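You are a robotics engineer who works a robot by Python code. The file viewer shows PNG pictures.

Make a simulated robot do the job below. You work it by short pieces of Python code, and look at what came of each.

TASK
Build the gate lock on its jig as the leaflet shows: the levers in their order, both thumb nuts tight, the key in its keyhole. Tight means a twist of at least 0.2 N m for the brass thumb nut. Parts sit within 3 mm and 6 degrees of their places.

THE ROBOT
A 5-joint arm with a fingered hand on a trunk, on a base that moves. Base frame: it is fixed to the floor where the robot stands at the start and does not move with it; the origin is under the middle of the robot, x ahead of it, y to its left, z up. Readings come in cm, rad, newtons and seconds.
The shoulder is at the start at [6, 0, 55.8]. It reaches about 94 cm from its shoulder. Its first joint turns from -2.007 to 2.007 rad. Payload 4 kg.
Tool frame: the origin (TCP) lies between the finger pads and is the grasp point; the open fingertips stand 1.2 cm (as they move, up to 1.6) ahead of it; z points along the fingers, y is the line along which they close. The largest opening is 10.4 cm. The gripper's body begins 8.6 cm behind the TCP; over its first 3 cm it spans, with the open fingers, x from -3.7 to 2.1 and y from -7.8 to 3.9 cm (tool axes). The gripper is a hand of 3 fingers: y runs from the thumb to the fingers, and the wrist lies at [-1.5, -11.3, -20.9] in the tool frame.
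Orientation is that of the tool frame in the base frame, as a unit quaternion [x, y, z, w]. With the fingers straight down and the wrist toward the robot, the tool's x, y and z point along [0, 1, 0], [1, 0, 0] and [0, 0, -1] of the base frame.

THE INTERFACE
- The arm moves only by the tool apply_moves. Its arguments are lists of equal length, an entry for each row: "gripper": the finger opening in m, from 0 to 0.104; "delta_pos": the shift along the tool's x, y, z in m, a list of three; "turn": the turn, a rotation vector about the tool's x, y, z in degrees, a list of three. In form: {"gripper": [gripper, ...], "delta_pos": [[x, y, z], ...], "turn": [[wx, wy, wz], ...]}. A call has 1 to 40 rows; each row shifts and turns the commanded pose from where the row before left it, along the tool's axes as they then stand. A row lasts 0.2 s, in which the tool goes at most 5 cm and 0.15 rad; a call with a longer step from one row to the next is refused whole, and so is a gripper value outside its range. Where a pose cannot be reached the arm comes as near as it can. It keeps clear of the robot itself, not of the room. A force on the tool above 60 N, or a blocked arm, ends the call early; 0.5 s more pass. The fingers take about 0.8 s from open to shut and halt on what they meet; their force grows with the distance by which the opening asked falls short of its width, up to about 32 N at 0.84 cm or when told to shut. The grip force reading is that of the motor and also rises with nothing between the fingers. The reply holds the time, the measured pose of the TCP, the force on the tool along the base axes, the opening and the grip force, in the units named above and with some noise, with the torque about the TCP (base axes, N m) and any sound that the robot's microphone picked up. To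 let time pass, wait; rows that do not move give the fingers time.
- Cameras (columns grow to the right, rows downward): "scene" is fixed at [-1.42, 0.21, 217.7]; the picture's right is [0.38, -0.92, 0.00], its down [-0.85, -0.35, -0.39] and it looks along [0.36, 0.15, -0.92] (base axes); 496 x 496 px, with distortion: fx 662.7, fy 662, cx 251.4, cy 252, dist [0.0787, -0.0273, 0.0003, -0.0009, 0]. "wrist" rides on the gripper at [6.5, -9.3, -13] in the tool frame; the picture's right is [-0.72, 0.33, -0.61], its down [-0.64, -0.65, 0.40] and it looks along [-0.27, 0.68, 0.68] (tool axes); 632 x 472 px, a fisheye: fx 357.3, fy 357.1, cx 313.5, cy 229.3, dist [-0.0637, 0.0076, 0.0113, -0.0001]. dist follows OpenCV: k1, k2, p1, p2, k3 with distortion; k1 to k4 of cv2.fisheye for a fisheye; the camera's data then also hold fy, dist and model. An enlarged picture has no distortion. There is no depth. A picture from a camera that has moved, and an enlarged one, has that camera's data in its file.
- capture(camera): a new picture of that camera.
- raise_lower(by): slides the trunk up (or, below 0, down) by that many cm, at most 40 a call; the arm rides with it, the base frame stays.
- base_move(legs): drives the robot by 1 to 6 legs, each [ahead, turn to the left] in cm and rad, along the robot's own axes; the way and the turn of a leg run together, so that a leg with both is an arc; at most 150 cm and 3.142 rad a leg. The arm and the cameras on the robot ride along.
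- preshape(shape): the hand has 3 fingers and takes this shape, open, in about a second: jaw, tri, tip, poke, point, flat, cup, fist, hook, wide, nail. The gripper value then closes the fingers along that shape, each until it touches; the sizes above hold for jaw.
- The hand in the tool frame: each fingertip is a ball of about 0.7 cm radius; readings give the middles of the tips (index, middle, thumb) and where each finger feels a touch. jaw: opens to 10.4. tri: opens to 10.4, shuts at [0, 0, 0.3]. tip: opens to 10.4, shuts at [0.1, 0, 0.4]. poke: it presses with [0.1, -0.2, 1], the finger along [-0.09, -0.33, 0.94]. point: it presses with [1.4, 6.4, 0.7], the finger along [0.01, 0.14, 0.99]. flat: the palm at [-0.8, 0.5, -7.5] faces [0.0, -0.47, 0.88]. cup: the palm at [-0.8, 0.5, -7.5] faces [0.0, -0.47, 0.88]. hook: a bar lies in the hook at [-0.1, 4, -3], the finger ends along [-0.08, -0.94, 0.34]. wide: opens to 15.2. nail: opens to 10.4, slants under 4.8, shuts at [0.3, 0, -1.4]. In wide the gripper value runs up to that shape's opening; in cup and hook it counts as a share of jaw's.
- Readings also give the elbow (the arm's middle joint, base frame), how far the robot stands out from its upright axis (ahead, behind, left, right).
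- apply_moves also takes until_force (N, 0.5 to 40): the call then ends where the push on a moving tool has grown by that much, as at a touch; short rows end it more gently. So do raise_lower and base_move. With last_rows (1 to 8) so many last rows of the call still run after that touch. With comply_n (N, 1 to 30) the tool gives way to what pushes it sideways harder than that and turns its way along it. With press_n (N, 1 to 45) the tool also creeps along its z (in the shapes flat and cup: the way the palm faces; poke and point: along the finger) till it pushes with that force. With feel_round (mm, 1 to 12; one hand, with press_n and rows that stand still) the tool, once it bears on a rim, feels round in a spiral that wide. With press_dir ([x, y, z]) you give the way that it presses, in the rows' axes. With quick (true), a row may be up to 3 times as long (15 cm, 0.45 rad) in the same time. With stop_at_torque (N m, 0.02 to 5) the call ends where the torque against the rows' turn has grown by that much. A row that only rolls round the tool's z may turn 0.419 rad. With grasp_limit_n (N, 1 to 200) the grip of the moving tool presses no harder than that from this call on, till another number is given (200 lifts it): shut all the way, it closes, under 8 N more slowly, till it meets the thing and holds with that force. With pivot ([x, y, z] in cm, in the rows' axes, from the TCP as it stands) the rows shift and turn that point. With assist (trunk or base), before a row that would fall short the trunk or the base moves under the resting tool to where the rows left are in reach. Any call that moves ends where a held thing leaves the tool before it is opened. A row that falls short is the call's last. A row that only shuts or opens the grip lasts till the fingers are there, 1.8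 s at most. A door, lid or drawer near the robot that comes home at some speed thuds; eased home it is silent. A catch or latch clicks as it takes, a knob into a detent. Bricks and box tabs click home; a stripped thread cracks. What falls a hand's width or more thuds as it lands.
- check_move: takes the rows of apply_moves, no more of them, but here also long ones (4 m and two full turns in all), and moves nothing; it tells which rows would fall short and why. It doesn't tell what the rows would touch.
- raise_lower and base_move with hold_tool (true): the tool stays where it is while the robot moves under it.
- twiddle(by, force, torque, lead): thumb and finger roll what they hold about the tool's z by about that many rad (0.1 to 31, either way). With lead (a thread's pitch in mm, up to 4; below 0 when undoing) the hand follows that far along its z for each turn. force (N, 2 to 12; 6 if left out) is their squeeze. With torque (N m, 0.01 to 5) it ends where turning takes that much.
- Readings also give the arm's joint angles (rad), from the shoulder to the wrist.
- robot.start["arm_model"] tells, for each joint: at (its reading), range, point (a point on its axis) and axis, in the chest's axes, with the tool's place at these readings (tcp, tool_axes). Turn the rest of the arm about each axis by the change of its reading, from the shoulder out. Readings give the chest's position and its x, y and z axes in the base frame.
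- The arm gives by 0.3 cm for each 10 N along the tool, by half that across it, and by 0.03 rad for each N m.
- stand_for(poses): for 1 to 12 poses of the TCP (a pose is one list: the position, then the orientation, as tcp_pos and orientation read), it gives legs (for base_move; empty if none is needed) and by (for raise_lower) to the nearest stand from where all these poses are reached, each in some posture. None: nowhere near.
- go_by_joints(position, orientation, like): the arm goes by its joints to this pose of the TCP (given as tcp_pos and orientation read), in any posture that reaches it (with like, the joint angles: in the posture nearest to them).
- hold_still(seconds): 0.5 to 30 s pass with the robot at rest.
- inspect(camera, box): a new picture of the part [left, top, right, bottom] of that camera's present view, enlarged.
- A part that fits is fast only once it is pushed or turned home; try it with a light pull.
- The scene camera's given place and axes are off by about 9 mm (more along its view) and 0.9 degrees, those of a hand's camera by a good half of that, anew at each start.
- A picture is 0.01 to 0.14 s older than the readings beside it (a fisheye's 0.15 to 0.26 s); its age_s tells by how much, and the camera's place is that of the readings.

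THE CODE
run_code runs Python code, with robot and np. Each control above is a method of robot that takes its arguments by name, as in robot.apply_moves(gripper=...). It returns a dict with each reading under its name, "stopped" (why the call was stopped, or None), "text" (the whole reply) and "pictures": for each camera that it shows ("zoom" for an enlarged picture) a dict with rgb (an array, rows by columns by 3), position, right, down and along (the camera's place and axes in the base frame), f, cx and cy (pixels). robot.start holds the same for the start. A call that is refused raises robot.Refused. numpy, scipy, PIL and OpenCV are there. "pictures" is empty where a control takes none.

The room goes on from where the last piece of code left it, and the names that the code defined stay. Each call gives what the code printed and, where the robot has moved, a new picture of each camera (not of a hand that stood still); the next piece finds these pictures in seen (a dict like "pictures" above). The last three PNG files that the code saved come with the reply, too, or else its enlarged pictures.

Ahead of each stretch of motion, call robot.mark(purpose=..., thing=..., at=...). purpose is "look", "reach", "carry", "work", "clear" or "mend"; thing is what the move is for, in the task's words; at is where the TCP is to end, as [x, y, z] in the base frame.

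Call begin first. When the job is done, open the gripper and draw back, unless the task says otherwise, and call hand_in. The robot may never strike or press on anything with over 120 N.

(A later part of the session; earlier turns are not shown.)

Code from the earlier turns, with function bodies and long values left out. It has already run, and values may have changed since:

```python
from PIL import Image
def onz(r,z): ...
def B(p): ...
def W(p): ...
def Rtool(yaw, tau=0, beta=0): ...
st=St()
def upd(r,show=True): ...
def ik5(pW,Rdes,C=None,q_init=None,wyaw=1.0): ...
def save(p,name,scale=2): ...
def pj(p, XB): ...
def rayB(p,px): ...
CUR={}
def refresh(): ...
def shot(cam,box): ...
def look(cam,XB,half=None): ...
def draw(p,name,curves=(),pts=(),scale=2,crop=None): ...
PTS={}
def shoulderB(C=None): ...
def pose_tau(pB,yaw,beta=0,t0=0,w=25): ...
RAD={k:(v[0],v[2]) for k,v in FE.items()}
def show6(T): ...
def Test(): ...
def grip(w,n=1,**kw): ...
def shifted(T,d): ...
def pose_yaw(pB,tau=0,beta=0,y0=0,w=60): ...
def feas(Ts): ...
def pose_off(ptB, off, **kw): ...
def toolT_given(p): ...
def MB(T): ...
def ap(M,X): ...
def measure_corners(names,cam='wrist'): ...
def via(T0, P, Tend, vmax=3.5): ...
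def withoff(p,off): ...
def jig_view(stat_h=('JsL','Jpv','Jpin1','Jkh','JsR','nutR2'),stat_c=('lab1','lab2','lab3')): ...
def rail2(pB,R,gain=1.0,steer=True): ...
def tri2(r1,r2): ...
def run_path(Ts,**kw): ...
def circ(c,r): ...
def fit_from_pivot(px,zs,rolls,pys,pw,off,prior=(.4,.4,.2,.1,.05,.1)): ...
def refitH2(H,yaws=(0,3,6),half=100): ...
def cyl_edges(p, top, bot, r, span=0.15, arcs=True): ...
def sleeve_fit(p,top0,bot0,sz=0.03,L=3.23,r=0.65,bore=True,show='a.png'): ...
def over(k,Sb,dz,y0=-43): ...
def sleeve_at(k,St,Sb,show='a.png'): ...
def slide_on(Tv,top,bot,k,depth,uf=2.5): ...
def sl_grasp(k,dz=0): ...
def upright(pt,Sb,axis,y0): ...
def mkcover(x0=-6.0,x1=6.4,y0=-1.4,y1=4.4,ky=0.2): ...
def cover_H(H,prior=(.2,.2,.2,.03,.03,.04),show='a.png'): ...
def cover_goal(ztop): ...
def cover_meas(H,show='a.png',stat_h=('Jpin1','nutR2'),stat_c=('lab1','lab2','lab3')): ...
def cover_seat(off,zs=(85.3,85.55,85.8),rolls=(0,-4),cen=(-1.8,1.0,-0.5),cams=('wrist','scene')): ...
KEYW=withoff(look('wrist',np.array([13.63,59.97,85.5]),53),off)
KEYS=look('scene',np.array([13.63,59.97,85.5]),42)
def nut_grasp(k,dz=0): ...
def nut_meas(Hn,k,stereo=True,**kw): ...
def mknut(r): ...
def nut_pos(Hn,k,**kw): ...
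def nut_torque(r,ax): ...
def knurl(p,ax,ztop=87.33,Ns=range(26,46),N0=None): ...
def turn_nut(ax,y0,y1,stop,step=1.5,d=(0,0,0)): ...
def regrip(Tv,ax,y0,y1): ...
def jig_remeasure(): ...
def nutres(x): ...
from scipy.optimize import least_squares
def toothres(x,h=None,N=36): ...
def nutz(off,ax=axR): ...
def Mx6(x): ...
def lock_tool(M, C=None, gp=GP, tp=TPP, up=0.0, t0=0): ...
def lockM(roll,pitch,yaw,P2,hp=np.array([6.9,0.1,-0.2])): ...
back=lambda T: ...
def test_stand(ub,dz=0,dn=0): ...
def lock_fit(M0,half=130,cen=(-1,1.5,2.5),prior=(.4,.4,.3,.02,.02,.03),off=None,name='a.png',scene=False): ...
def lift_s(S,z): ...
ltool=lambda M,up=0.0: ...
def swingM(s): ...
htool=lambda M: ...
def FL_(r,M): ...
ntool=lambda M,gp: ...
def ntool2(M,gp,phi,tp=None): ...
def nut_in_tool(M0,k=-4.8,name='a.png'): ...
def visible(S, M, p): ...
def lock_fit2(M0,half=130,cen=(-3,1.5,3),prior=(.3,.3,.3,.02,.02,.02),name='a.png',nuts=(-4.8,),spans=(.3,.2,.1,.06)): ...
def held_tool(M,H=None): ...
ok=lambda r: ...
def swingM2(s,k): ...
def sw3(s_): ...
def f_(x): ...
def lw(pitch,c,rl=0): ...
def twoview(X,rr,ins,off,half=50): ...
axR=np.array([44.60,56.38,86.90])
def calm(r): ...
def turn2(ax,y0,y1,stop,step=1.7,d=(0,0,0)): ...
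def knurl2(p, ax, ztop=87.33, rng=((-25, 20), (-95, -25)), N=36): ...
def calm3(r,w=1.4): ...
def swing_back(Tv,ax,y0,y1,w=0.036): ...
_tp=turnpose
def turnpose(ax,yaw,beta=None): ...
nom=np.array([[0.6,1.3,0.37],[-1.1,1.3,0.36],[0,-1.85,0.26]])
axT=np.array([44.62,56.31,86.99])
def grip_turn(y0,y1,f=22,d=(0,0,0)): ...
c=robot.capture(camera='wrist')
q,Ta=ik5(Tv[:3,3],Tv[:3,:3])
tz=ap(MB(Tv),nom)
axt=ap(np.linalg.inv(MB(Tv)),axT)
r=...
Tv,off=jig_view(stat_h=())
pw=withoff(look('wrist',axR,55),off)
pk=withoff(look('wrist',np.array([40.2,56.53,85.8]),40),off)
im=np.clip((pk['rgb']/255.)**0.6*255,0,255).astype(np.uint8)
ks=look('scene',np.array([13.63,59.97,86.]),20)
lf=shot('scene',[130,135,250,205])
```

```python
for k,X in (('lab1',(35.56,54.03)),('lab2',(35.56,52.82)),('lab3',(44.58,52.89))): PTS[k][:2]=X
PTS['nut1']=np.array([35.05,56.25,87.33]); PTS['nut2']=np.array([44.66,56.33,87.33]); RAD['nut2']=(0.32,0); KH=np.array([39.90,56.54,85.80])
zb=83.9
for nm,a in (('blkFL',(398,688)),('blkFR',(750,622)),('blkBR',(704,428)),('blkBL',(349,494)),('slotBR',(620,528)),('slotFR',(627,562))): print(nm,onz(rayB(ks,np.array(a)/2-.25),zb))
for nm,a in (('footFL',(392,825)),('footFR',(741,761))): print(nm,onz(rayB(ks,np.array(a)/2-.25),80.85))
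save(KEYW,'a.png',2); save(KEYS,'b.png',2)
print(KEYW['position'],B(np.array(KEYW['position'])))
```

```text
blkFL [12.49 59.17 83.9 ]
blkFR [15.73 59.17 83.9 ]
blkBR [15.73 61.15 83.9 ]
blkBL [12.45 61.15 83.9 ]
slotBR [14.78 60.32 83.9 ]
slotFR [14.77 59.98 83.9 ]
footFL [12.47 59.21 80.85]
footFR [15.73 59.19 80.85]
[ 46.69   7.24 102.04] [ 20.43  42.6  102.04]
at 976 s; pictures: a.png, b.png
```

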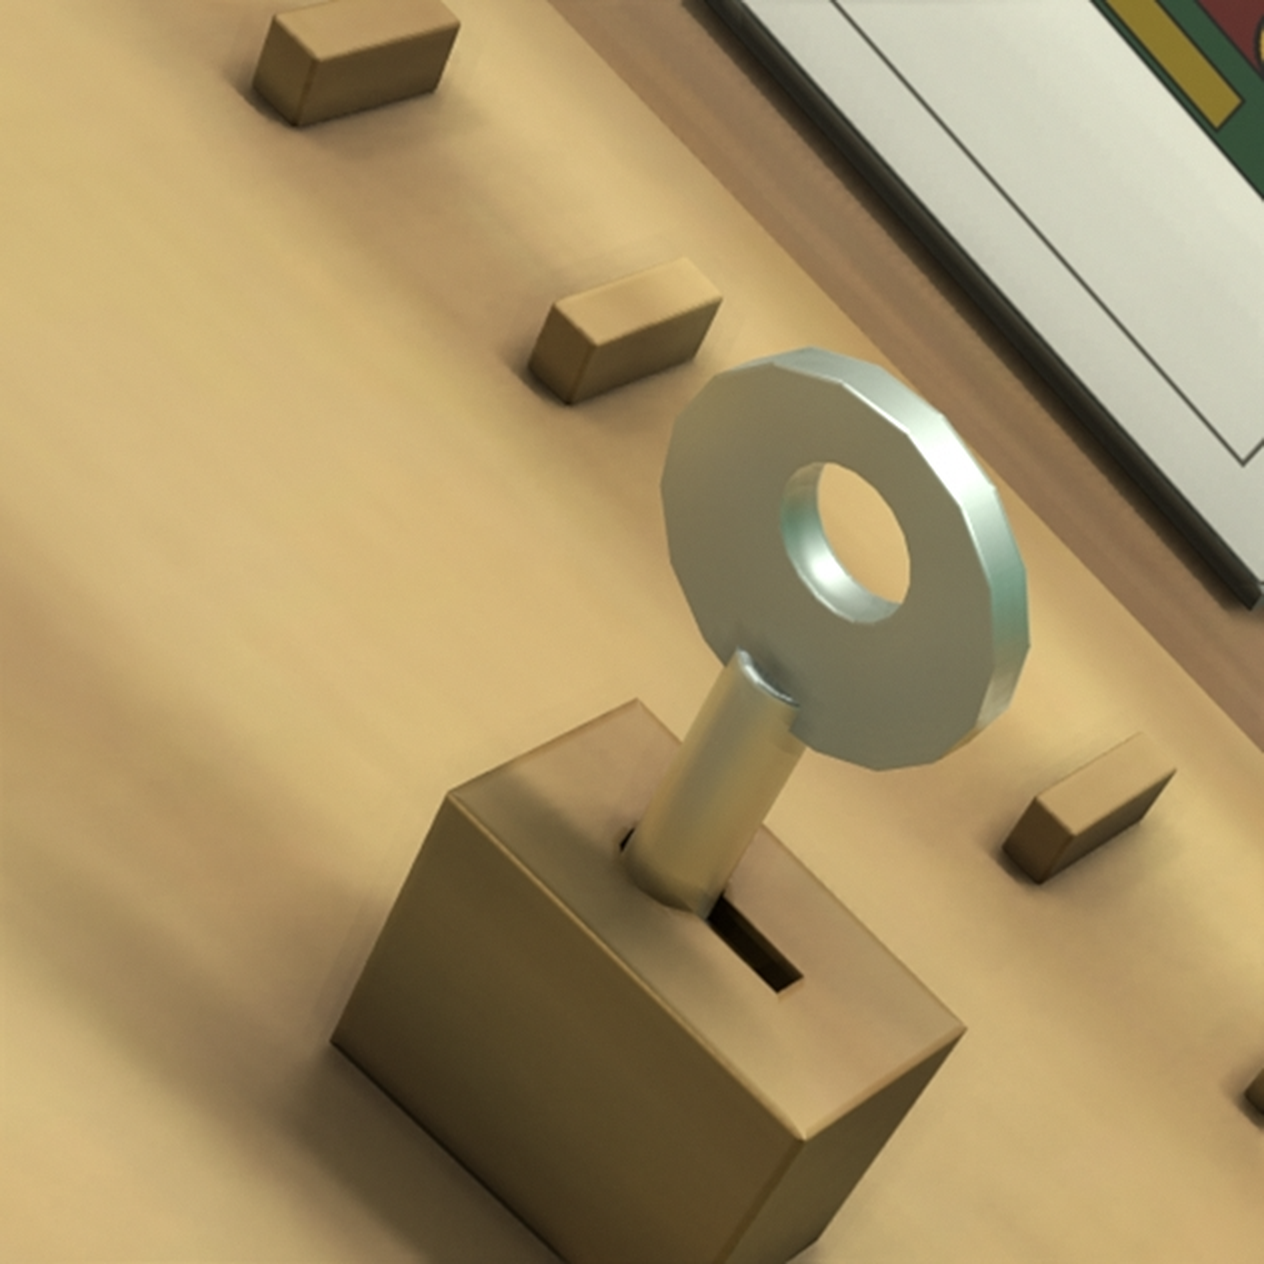

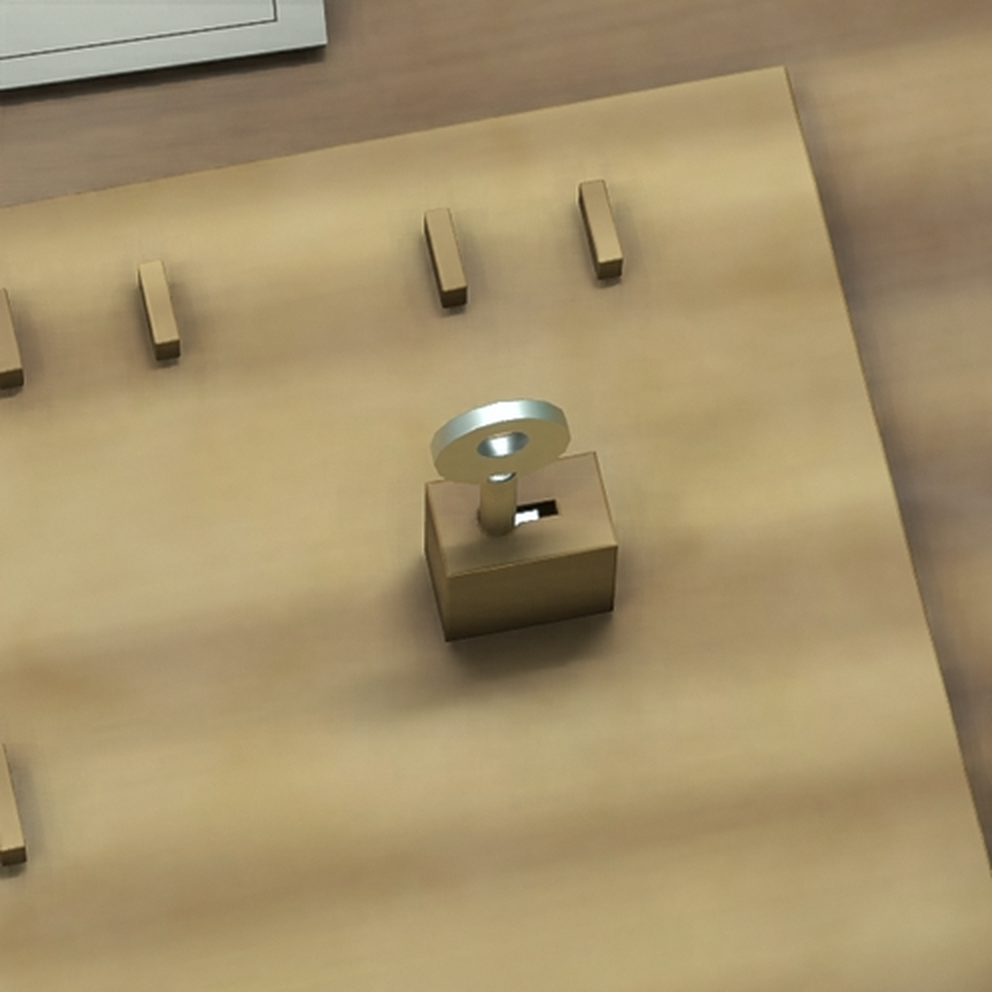

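```python
turnpose=_tp
KB=np.array([13.55,60.16,87.6]); KP=np.array([-0.1,-0.05,0.33])
R0_=Rtool(0,0,0); pK=KB-B(R0_@KP)
robot.mark(purpose='clear',thing='second thumb nut',at=W(np.array([46,59.5,92.3])).tolist())
Ta=Test(); pa=B(Ta[:3,3]); sh=shoulderB()
Te=pose_tau(np.array([sh[0]-0.1,pK[1]-0.5,92.0]),0.0); print(show6(Te))
Te=pose_yaw(np.array([sh[0]-0.1,pK[1]-0.5,92.0])); print(show6(Te))
Ts=[Ta]+feas([shifted(Ta,[0,0,.7])]); Ts+=via(Ts[-1],[pa+[0.1,0.3,2.6]],Te,vmax=1.6)[1:]
r=run_path(Ts,grip=0.03,settle=0)
robot.mark(purpose='reach',thing='key',at=W(pK).tolist())
r=rail2(np.r_[pK[:2],92.0],R0_,gain=1.005)
refresh(); Tv=toolT_given(CUR['wrist']); print(show6(Tv))
kw=look('wrist',np.array([13.7,60.1,85.8]),75); save(kw,'a.png',2)
ks2=look('scene',np.array([13.63,59.97,86.]),20); save(ks2,'b.png',2)
```

```text
[45.97 59.71 92.   -0.   -1.03  0.  ]
[45.97 59.71 92.   -1.47 -0.    0.  ]
t 977.4 tcpB [45.85 59.37 91.79] ytb [-1.57 -0.05  0.1 ] F [ 0.94 -0.04  0.4 ] w 2.83 gf 0.2 base [40.08  4.49] -1.01 stop None
    fingertips: [[0.59, 2.17, 0.4], [-1.11, 2.19, 0.42], [0.02, -2.31, 0.25]] | joints allow a turn about the tool's z of: [0.0, 0.0]
  rail -31.11 0.026 (np.float64(-30.95), np.float64(-31.14))
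t 979.6 tcpB [13.8  59.79 91.68] ytb [-0.49 -0.1  -0.05] F [ 0.63 -0.31  0.  ] w 2.83 gf 0.0 base [8.94 4.77] -0.0 stop None
    fingertips: [[0.59, 2.17, 0.4], [-1.11, 2.19, 0.42], [0.02, -2.31, 0.25]]
[13.84 59.87 91.69 -0.44  0.04 -0.08]
at 980 s; pictures: scene, wrist, a.png, b.png
```

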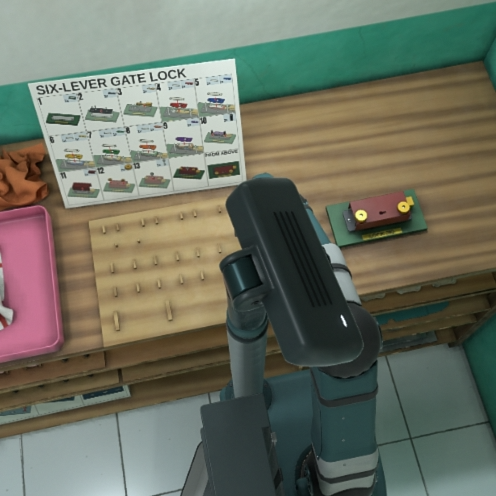

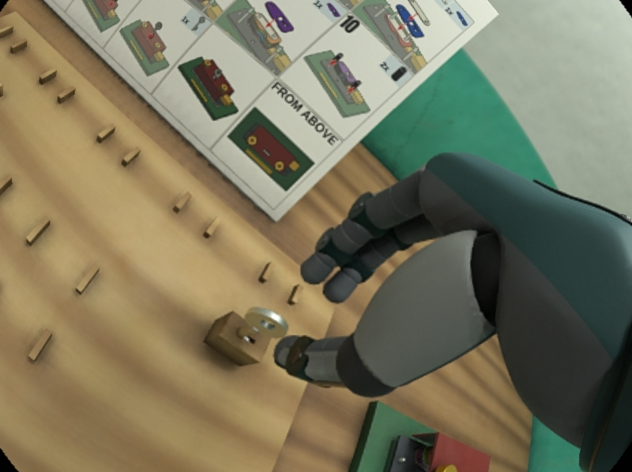

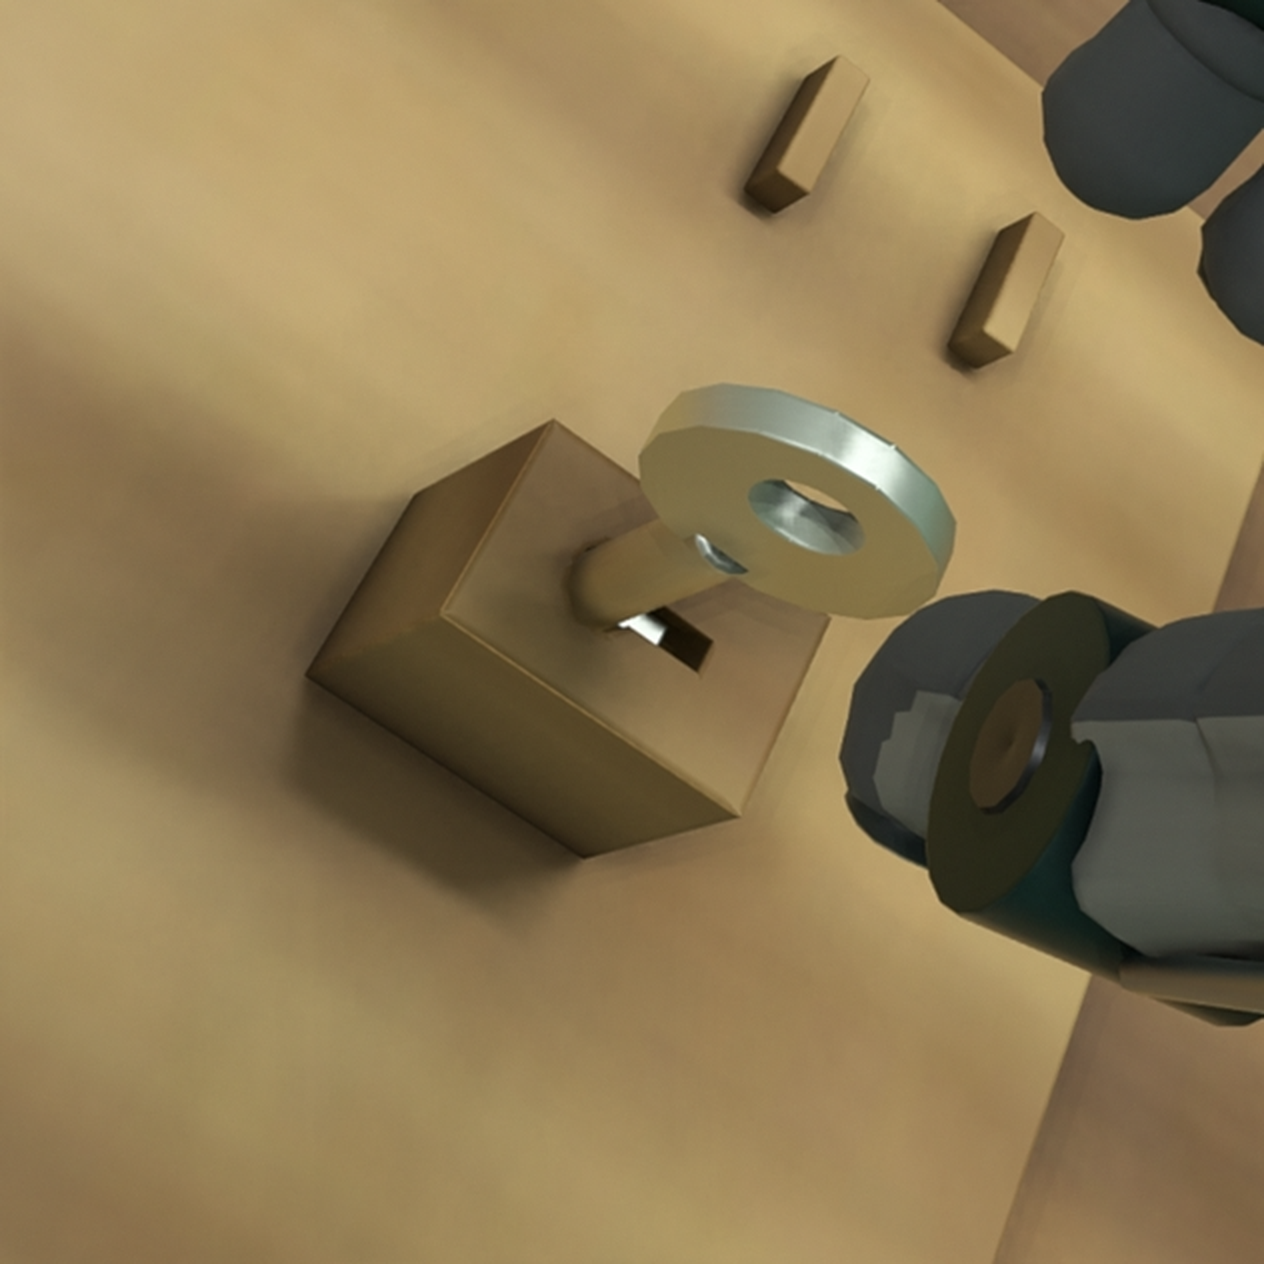

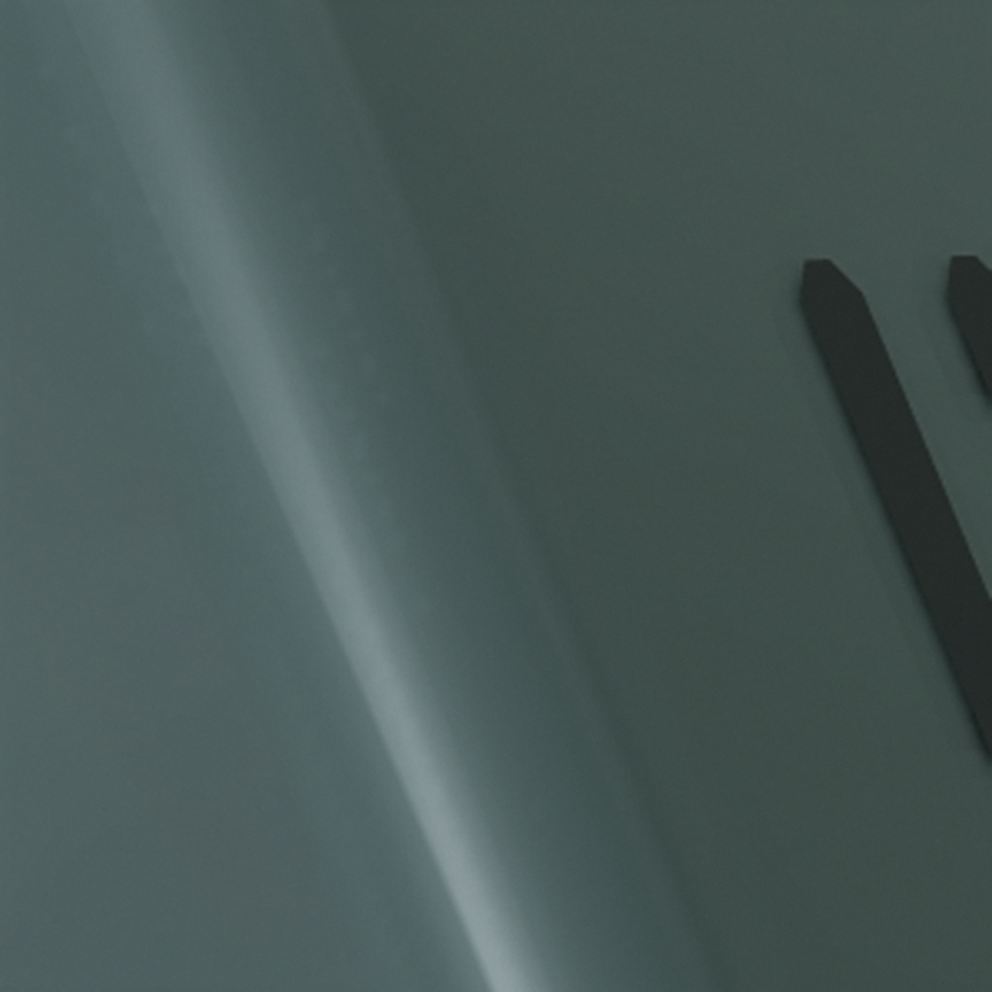

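```python
h2_=lambda a:np.array(a,float)/2-.25
BLK=np.array([(12.48,59.17,83.9),(15.73,59.17,83.9),(15.73,61.15,83.9),(12.46,61.15,83.9),(12.47,59.2,80.85),(15.73,59.19,80.85)])
def shiftcam(p,idx,px):
    s=least_squares(lambda d:np.r_[(pj(p,BLK[idx]+d)-h2_(px)).ravel(),d*2],np.zeros(3)); print('  cam shift',-s.x,np.abs(s.fun).max().round(1))
    return dict(p,position=np.array(p['position'])-W(s.x)),-s.x
kwc,dkw=shiftcam(kw,[0,1,2,3,4,5],[(441,612),(740,817),(830,617),(554,420),(306,674),(585,857)])
KWc,_=shiftcam(KEYW,[0,1,2,3,4],[(447,795),(803,1140),(966,1028),(638,699),(331,1042)])
obs=[(kwc,[(749,497),(775,479),(800,483),(830,497),(855,517),(864,535),(858,549),(838,554),(805,548),(772,531),(754,513)],[(640,459),(652,437),(680,425),(722,427),(772,440),(827,461),(876,488),(915,520),(938,556),(940,590),(912,611),(866,618)],[(600,546),(650,524),(620,624),(700,590)]),
     (KWc,[(782,505),(797,470),(825,461),(870,480),(900,525),(910,575),(895,612),(865,623),(825,600),(795,555)],[(661,487),(676,418),(716,375),(776,362),(843,381),(908,431),(961,503),(991,588),(994,669),(977,733),(933,765),(877,769)],[(636,828),(715,680),(722,893),(800,755)]),
     (ks,[(456,422),(475,398),(510,387),(545,385),(565,400),(545,425),(510,437),(475,438)],[(366,455),(378,425),(415,392),(470,368),(535,356),(595,358),(638,375),(652,402),(637,435),(375,472),(410,490)],[(462,505),(461,550),(538,490),(538,540)])]
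def keyres(x,dbg=False):
    M=Mx6(x[:6]); Mi=np.linalg.inv(M); e=[]
    for p_,inn,out,sh_ in obs:
        for P,rr in ((inn,x[6]),(out,x[7])):
            for a in P:
                o,d=rayB(p_,h2_(a)); o=ap(Mi,o); d=Mi[:3,:3]@d; X=o+d*(-0.2-o[1])/d[1]; e.append((np.hypot(X[0],X[2])-rr)*0.6)
        for a in sh_:
            o,d=rayB(p_,h2_(a)); o=ap(Mi,o); d=Mi[:3,:3]@d; e.append(abs(o[0]*d[1]-o[1]*d[0])/np.hypot(d[0],d[1])-x[8])
    return np.array(e)
s=least_squares(keyres,[13.55,60.16,87.6,0,0,0,.52,1.4,.35],loss='soft_l1',f_scale=0.02); MK=Mx6(s.x[:6]); KR=s.x[6:]
print(s.x[:3],np.degrees(s.x[3:6]),KR,np.sqrt(np.mean(s.fun**2)).round(3)); print('at block top',ap(MK,np.array([0,0,83.9-s.x[2]])),'at board',ap(MK,np.array([0,0,80.85-s.x[2]])))
print('bit top corner',tri2(rayB(kwc,h2_((667,628))),rayB(ks,h2_((584,550)))))
ring=lambda r,y:[(r*np.cos(a),y,r*np.sin(a)) for a in np.linspace(0,2*np.pi,40)]
draw(kwc,'a.png',curves=[ap(MK,np.array(ring(rr,y))) for rr in KR[:2] for y in (-.2,.2)]+[ap(MK,circ(np.array([0,0,z]),KR[2])) for z in (-1.3,-2.5,-3.7)],scale=2)
```

```text
cam shift [-0.18 -0.08 -0.02] 1.4
  cam shift [-0.02  0.05 -0.01] 2.5
[13.66 60.19 87.31] [ 0.33  0.1  -0.76] [0.5  1.23 0.34] 0.054
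at block top [13.65 60.21 83.9 ] at board [13.64 60.23 80.85]
bit top corner (array([14.45, 60.33, 83.56]), np.float64(0.0033612414987226192))
at 980 s; pictures: a.png
```

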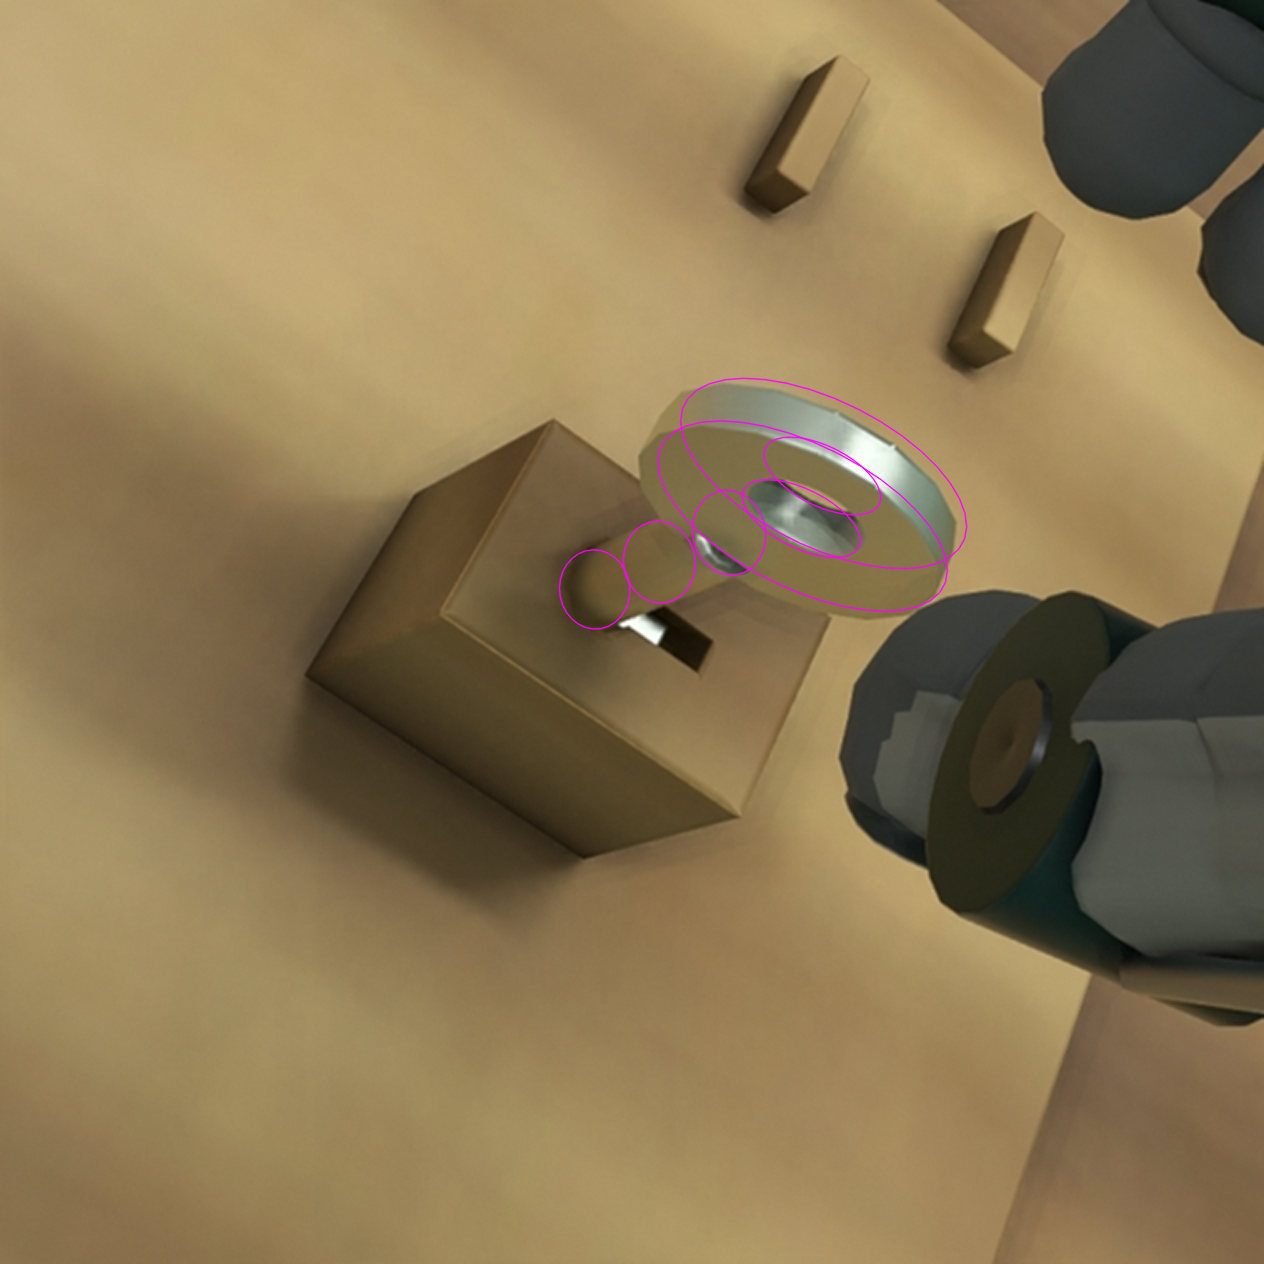

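```python
def keyres(x):
    M=Mx6(x[:6]); Mi=np.linalg.inv(M); e=[]
    for p_,inn,out,sh_ in obs:
        for P,rr,dz in ((inn,x[6],0),(out,x[7],x[9])):
            for a in P:
                o,d=rayB(p_,h2_(a)); o=ap(Mi,o); d=Mi[:3,:3]@d; X=o+d*(-x[10]-o[1])/d[1]; e.append((np.hypot(X[0],X[2]-dz)-rr)*0.6)
        for a in sh_:
            o,d=rayB(p_,h2_(a)); o=ap(Mi,o); d=Mi[:3,:3]@d; e.append(abs(o[0]*d[1]-o[1]*d[0])/np.hypot(d[0],d[1])-x[8])
    return np.r_[e,(x[10]-0.18)*0.2]
s=least_squares(keyres,[13.66,60.16,87.5,0,0,0,.52,1.3,.35,-.2,.18],loss='soft_l1',f_scale=0.02); MK=Mx6(s.x[:6]); KR=s.x[6:]
print(s.x[:3],np.degrees(s.x[3:6]),KR,np.sqrt(np.mean(s.fun**2)).round(3)); print('at block top',ap(MK,np.array([0,0,83.9-s.x[2]])),'at board',ap(MK,np.array([0,0,80.85-s.x[2]])))
draw(kwc,'a.png',curves=[ap(MK,np.array(ring(rr,y))+[0,0,dz]) for rr,dz in ((KR[0],0),(KR[1],KR[3])) for y in (-KR[4],KR[4])]+[ap(MK,circ(np.array([0,0,z]),KR[2])) for z in (-1.3,-2.5,83.9-s.x[2])],scale=2)
```

```text
[13.66 60.22 87.39] [-0.6   0.28 -0.08] [ 0.49  1.29  0.34 -0.29  0.22] 0.017
at block top [13.65 60.18 83.9 ] at board [13.63 60.15 80.85]
at 980 s; pictures: a.png
```

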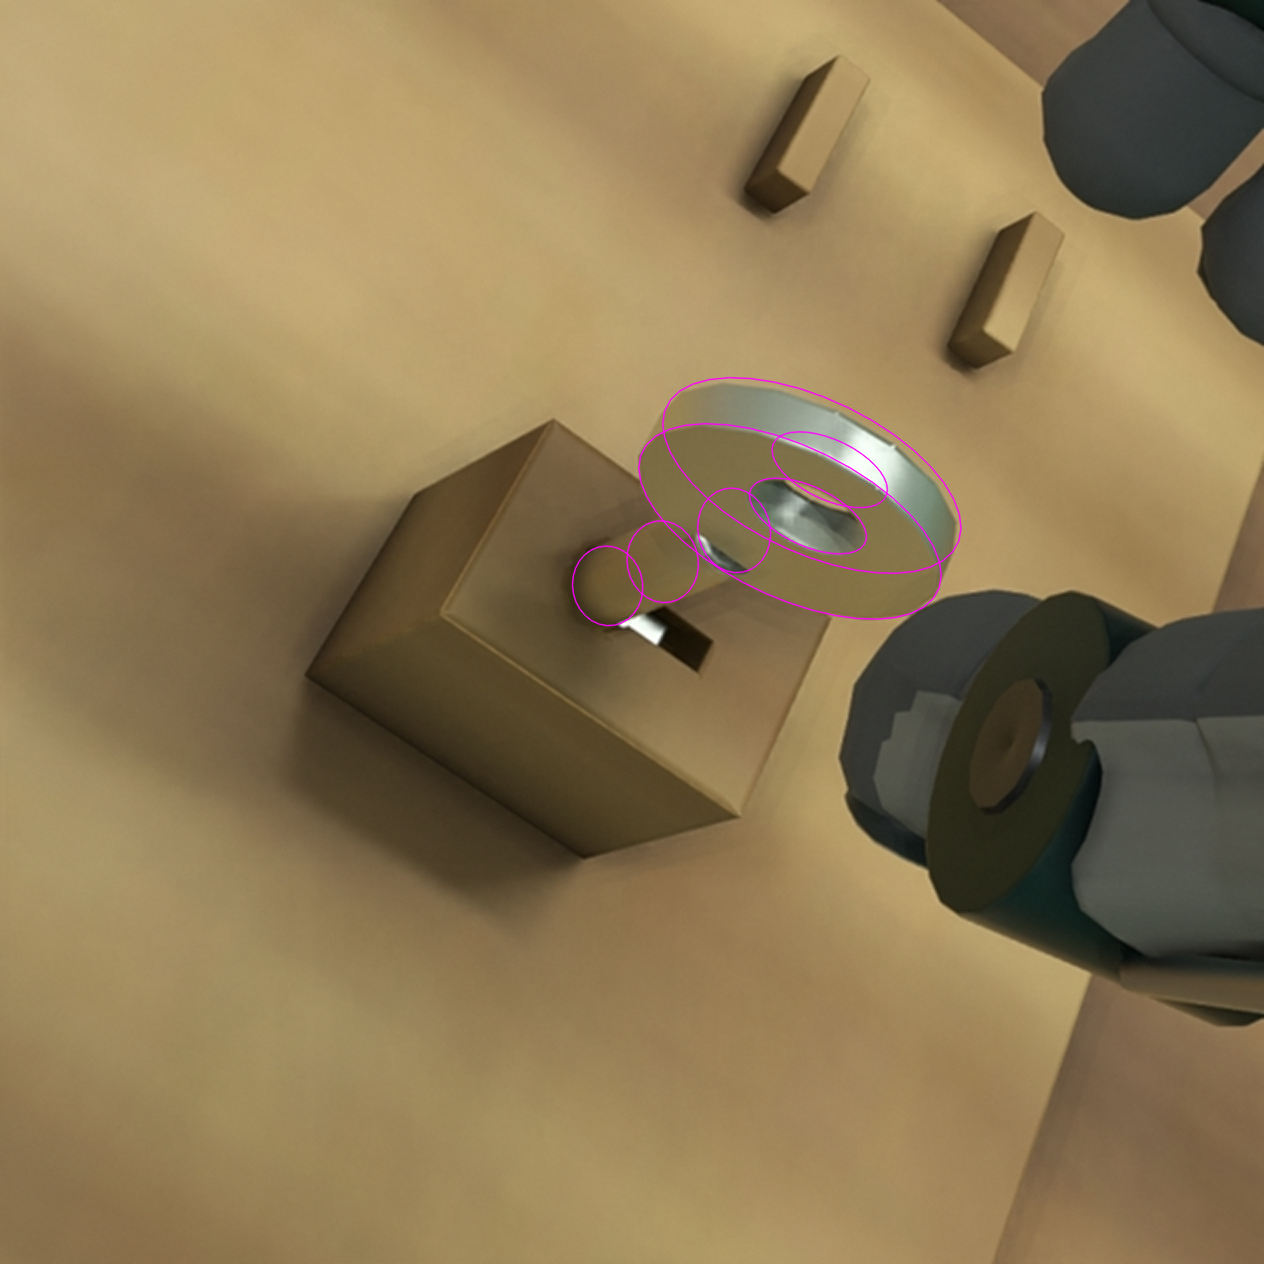

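```python
KB=np.array([13.66,60.20,87.33]); KP=np.array([-0.12,-0.08,0.31]); BK=-4.5
Tvt=shifted(Tv,dkw); Tg=pose_off(KB,KP,beta=BK); print(show6(Tvt),show6(Tg))
q,Ta=ik5(Tvt[:3,3],Tvt[:3,:3]); Ta[:3,3]=Tvt[:3,3]
Ts=[Ta]+[pose_off(KB+[0,dn,dz],KP,beta=b_) for dn,dz,b_ in ((-0.3,3.5,-1.2),(-0.1,2.7,-3),(0,1.9,-4.5),(0,1.2,BK),(0,0.6,BK),(0,0.2,BK),(0,0,BK))]
r=run_path(Ts,grip=0.022,settle=3)
refresh(); Tv=toolT_given(CUR['wrist']); print(show6(Tv))
kw2=look('wrist',np.array([13.7,60.1,85.0]),75)
draw(kw2,'a.png',curves=[BLK[[0,1,2,3,0,4,5,1]]]+[ap(MK,np.array(ring(rr,-.2))+[0,0,dz]) for rr,dz in ((KR[0],0),(KR[1],KR[3]))],scale=2)
```

```text
[13.65 59.79 91.67 -0.44  0.04 -0.08] [13.54 60.26 87.65 -0.12 -0.   -4.5 ]
t 981.6 tcpB [13.63 60.23 87.77] ytb [-0.39  0.16 -4.45] F [ 0.55 -0.62  0.8 ] w 2.12 gf 0.0 base [8.92 4.77] -0.06 stop None
    mean force: [-0.01, 0.27, 0.01] | fingertips: [[0.63, 1.79, 0.42], [-1.08, 1.81, 0.4], [0.04, -1.82, 0.31]] | joints allow a turn about the tool's z of: [0.0, 0.0]
[13.65 60.26 87.62 -0.45  0.02 -4.43]
at 982 s; pictures: scene, wrist, a.png
```

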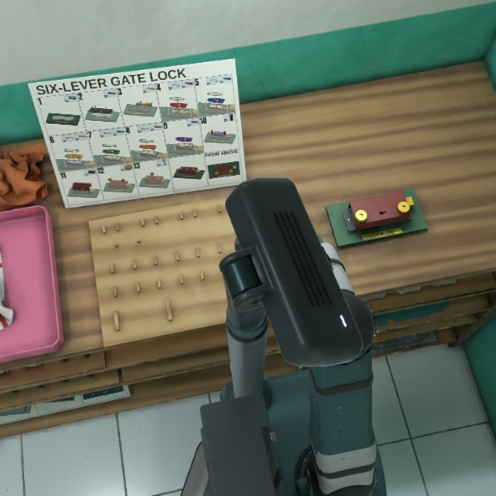

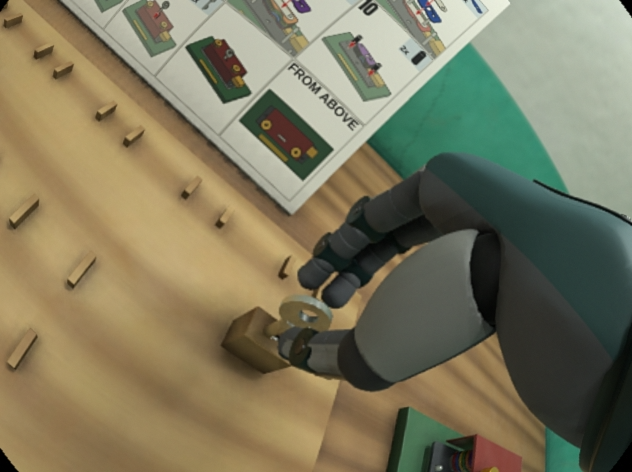

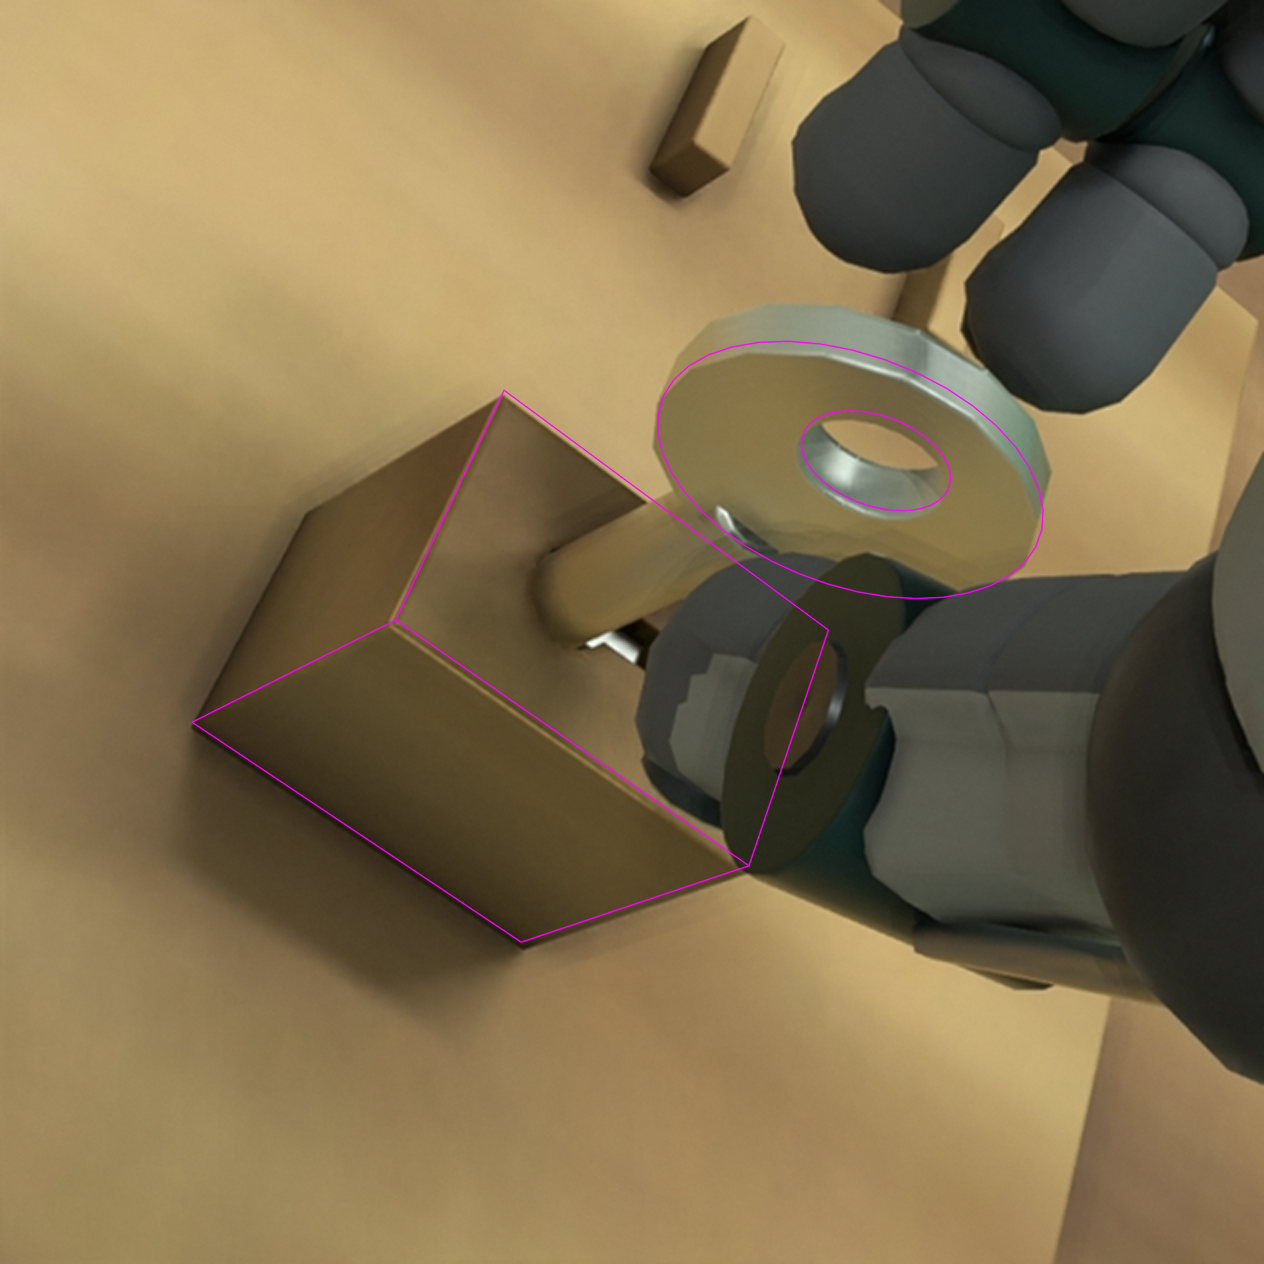

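```python
kw2c,d2=shiftcam(kw2,[0,1,3,4,5],[(393,627),(751,873),(502,395),(192,726),(525,948)])
Tvt=shifted(Tv,d2); print(show6(Tvt),'hole in tool',ap(np.linalg.inv(MB(Tvt)),MK[:3,3]))
o,d=rayB(kw2c,h2_((874,468))); Mi=np.linalg.inv(MK); o=ap(Mi,o); d=Mi[:3,:3]@d; print('hole seen at',o+d*(-.22-o[1])/d[1])
```

```text
cam shift [-0.    0.07 -0.05] 1.8
[13.64 60.32 87.57 -0.45  0.02 -4.43] hole in tool [-0.02 -0.12  0.17]
hole seen at [-0.02 -0.22 -0.  ]
at 982 s; pictures: none, as the robot has not moved
```

```python
r=robot.apply_moves(gripper=[0.0]*3,delta_pos=[[0,0,0]]*3,turn=[[0,0,0]]*3,grasp_limit_n=8); st.grip=0.0; upd(r)
refresh(); Tv=toolT_given(CUR['wrist']); print(show6(Tv))
kw3=look('wrist',np.array([13.7,60.1,85.0]),75); kw3c=dict(kw3,position=np.array(kw3['position'])+W(d2))
draw(kw3c,'a.png',curves=[BLK[[0,1,2,3,0,4,5,1]]]+[ap(MK,np.array(ring(rr,-.2))+[0,0,dz]) for rr,dz in ((KR[0],0),(KR[1],KR[3]))]+[ap(MK,circ(np.array([0,0,z]),KR[2])) for z in (-3.5,)],scale=2)
```

```text
t 983.6 tcpB [13.67 60.18 87.66] ytb [-0.55  0.11 -4.35] F [-1.72  0.33  1.1 ] w 0.0 gf 7.4 base [8.91 4.78] -0.05 stop None
    mean force: [0.35, 0.45, 0.54] | fingertips: [[0.62, 0.36, 0.44], [-1.12, 0.7, 0.3], [0.01, -0.93, 0.39]] | touch: [[0.5, -0.08, 0.39], [-1.16, 0.06, 0.23], [-0.01, -0.43, 0.39]] | joints allow a turn about the tool's z of: [0.0, 0.0]
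[13.7  60.22 87.67 -0.52  0.02 -4.44]
at 984 s; pictures: scene, wrist, a.png
```

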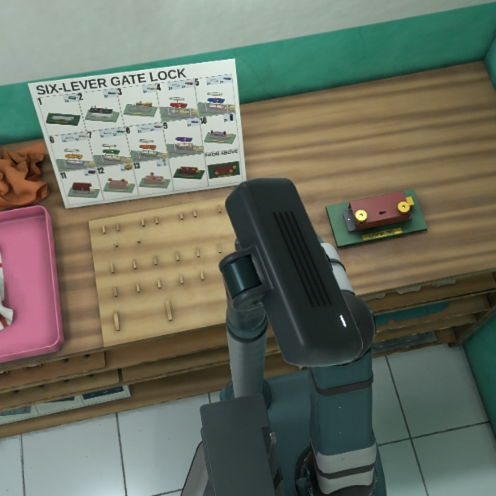

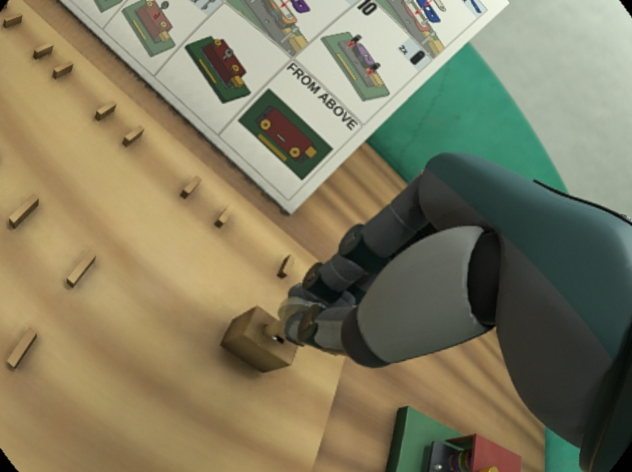

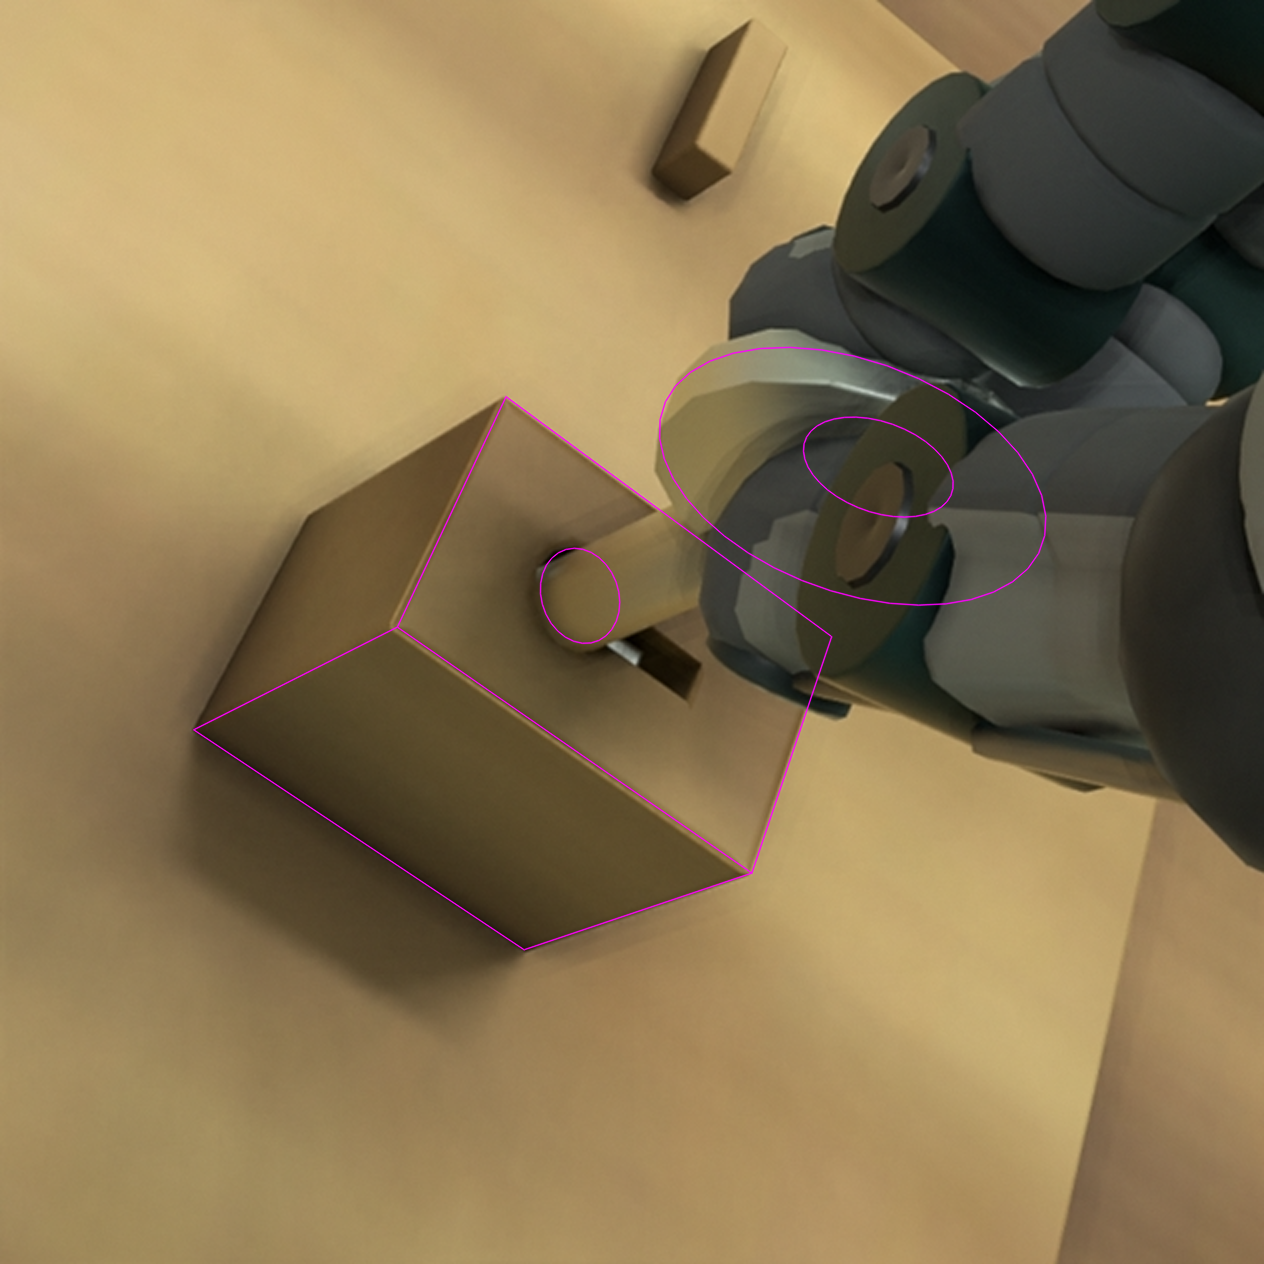

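```python
Tvt=shifted(Tv,d2); q,Ta=ik5(Tvt[:3,3],Tvt[:3,:3]); Ta[:3,3]=Tvt[:3,3]
robot.mark(purpose='carry',thing='key',at=W(np.array([39.9,56.6,88.7])).tolist())
Ts=[Ta]+feas([shifted(Ta,[0,dn,z]) for dn,z in ((0.02,.3),(0.03,.8),(0.03,1.5),(0.03,2.3),(0.03,3.1),(0,4.0),(-0.3,5.1),(-0.7,6.0),(-0.9,6.5))])
r=run_path(Ts,grip=0.0,settle=2)
refresh(); Tv=toolT_given(CUR['wrist']); print(show6(Tv))
kw4=look('wrist',ap(MB(Tv),np.array([0,-.5,3.2])),75); save(kw4,'a.png',2); Tk4=Tv.copy()
kw5=look('wrist',ap(MB(Tv),np.array([-0.2,-.7,5.2])),40); save(kw5,'b.png',2)
```

```text
t 985.9 tcpB [13.85 59.48 94.32] ytb [-0.54 -0.04 -4.31] F [ 0.89  0.24 -1.2 ] w 0.0 gf 8.5 base [8.93 4.78] -0.06 stop None
    mean force: [-0.4, -0.08, -0.58] | fingertips: [[0.55, 0.27, 0.46], [-1.18, 0.8, 0.4], [-0.11, -0.87, 0.5]] | touch: [[0.49, -0.05, 0.4], [-1.13, 0.25, 0.41], [-0.02, -0.42, 0.39]] | joints allow a turn about the tool's z of: [0.0, 0.0]
[13.73 59.32 94.14 -0.42 -0.06 -4.43]
at 986 s; pictures: scene, wrist, a.png, b.png
```

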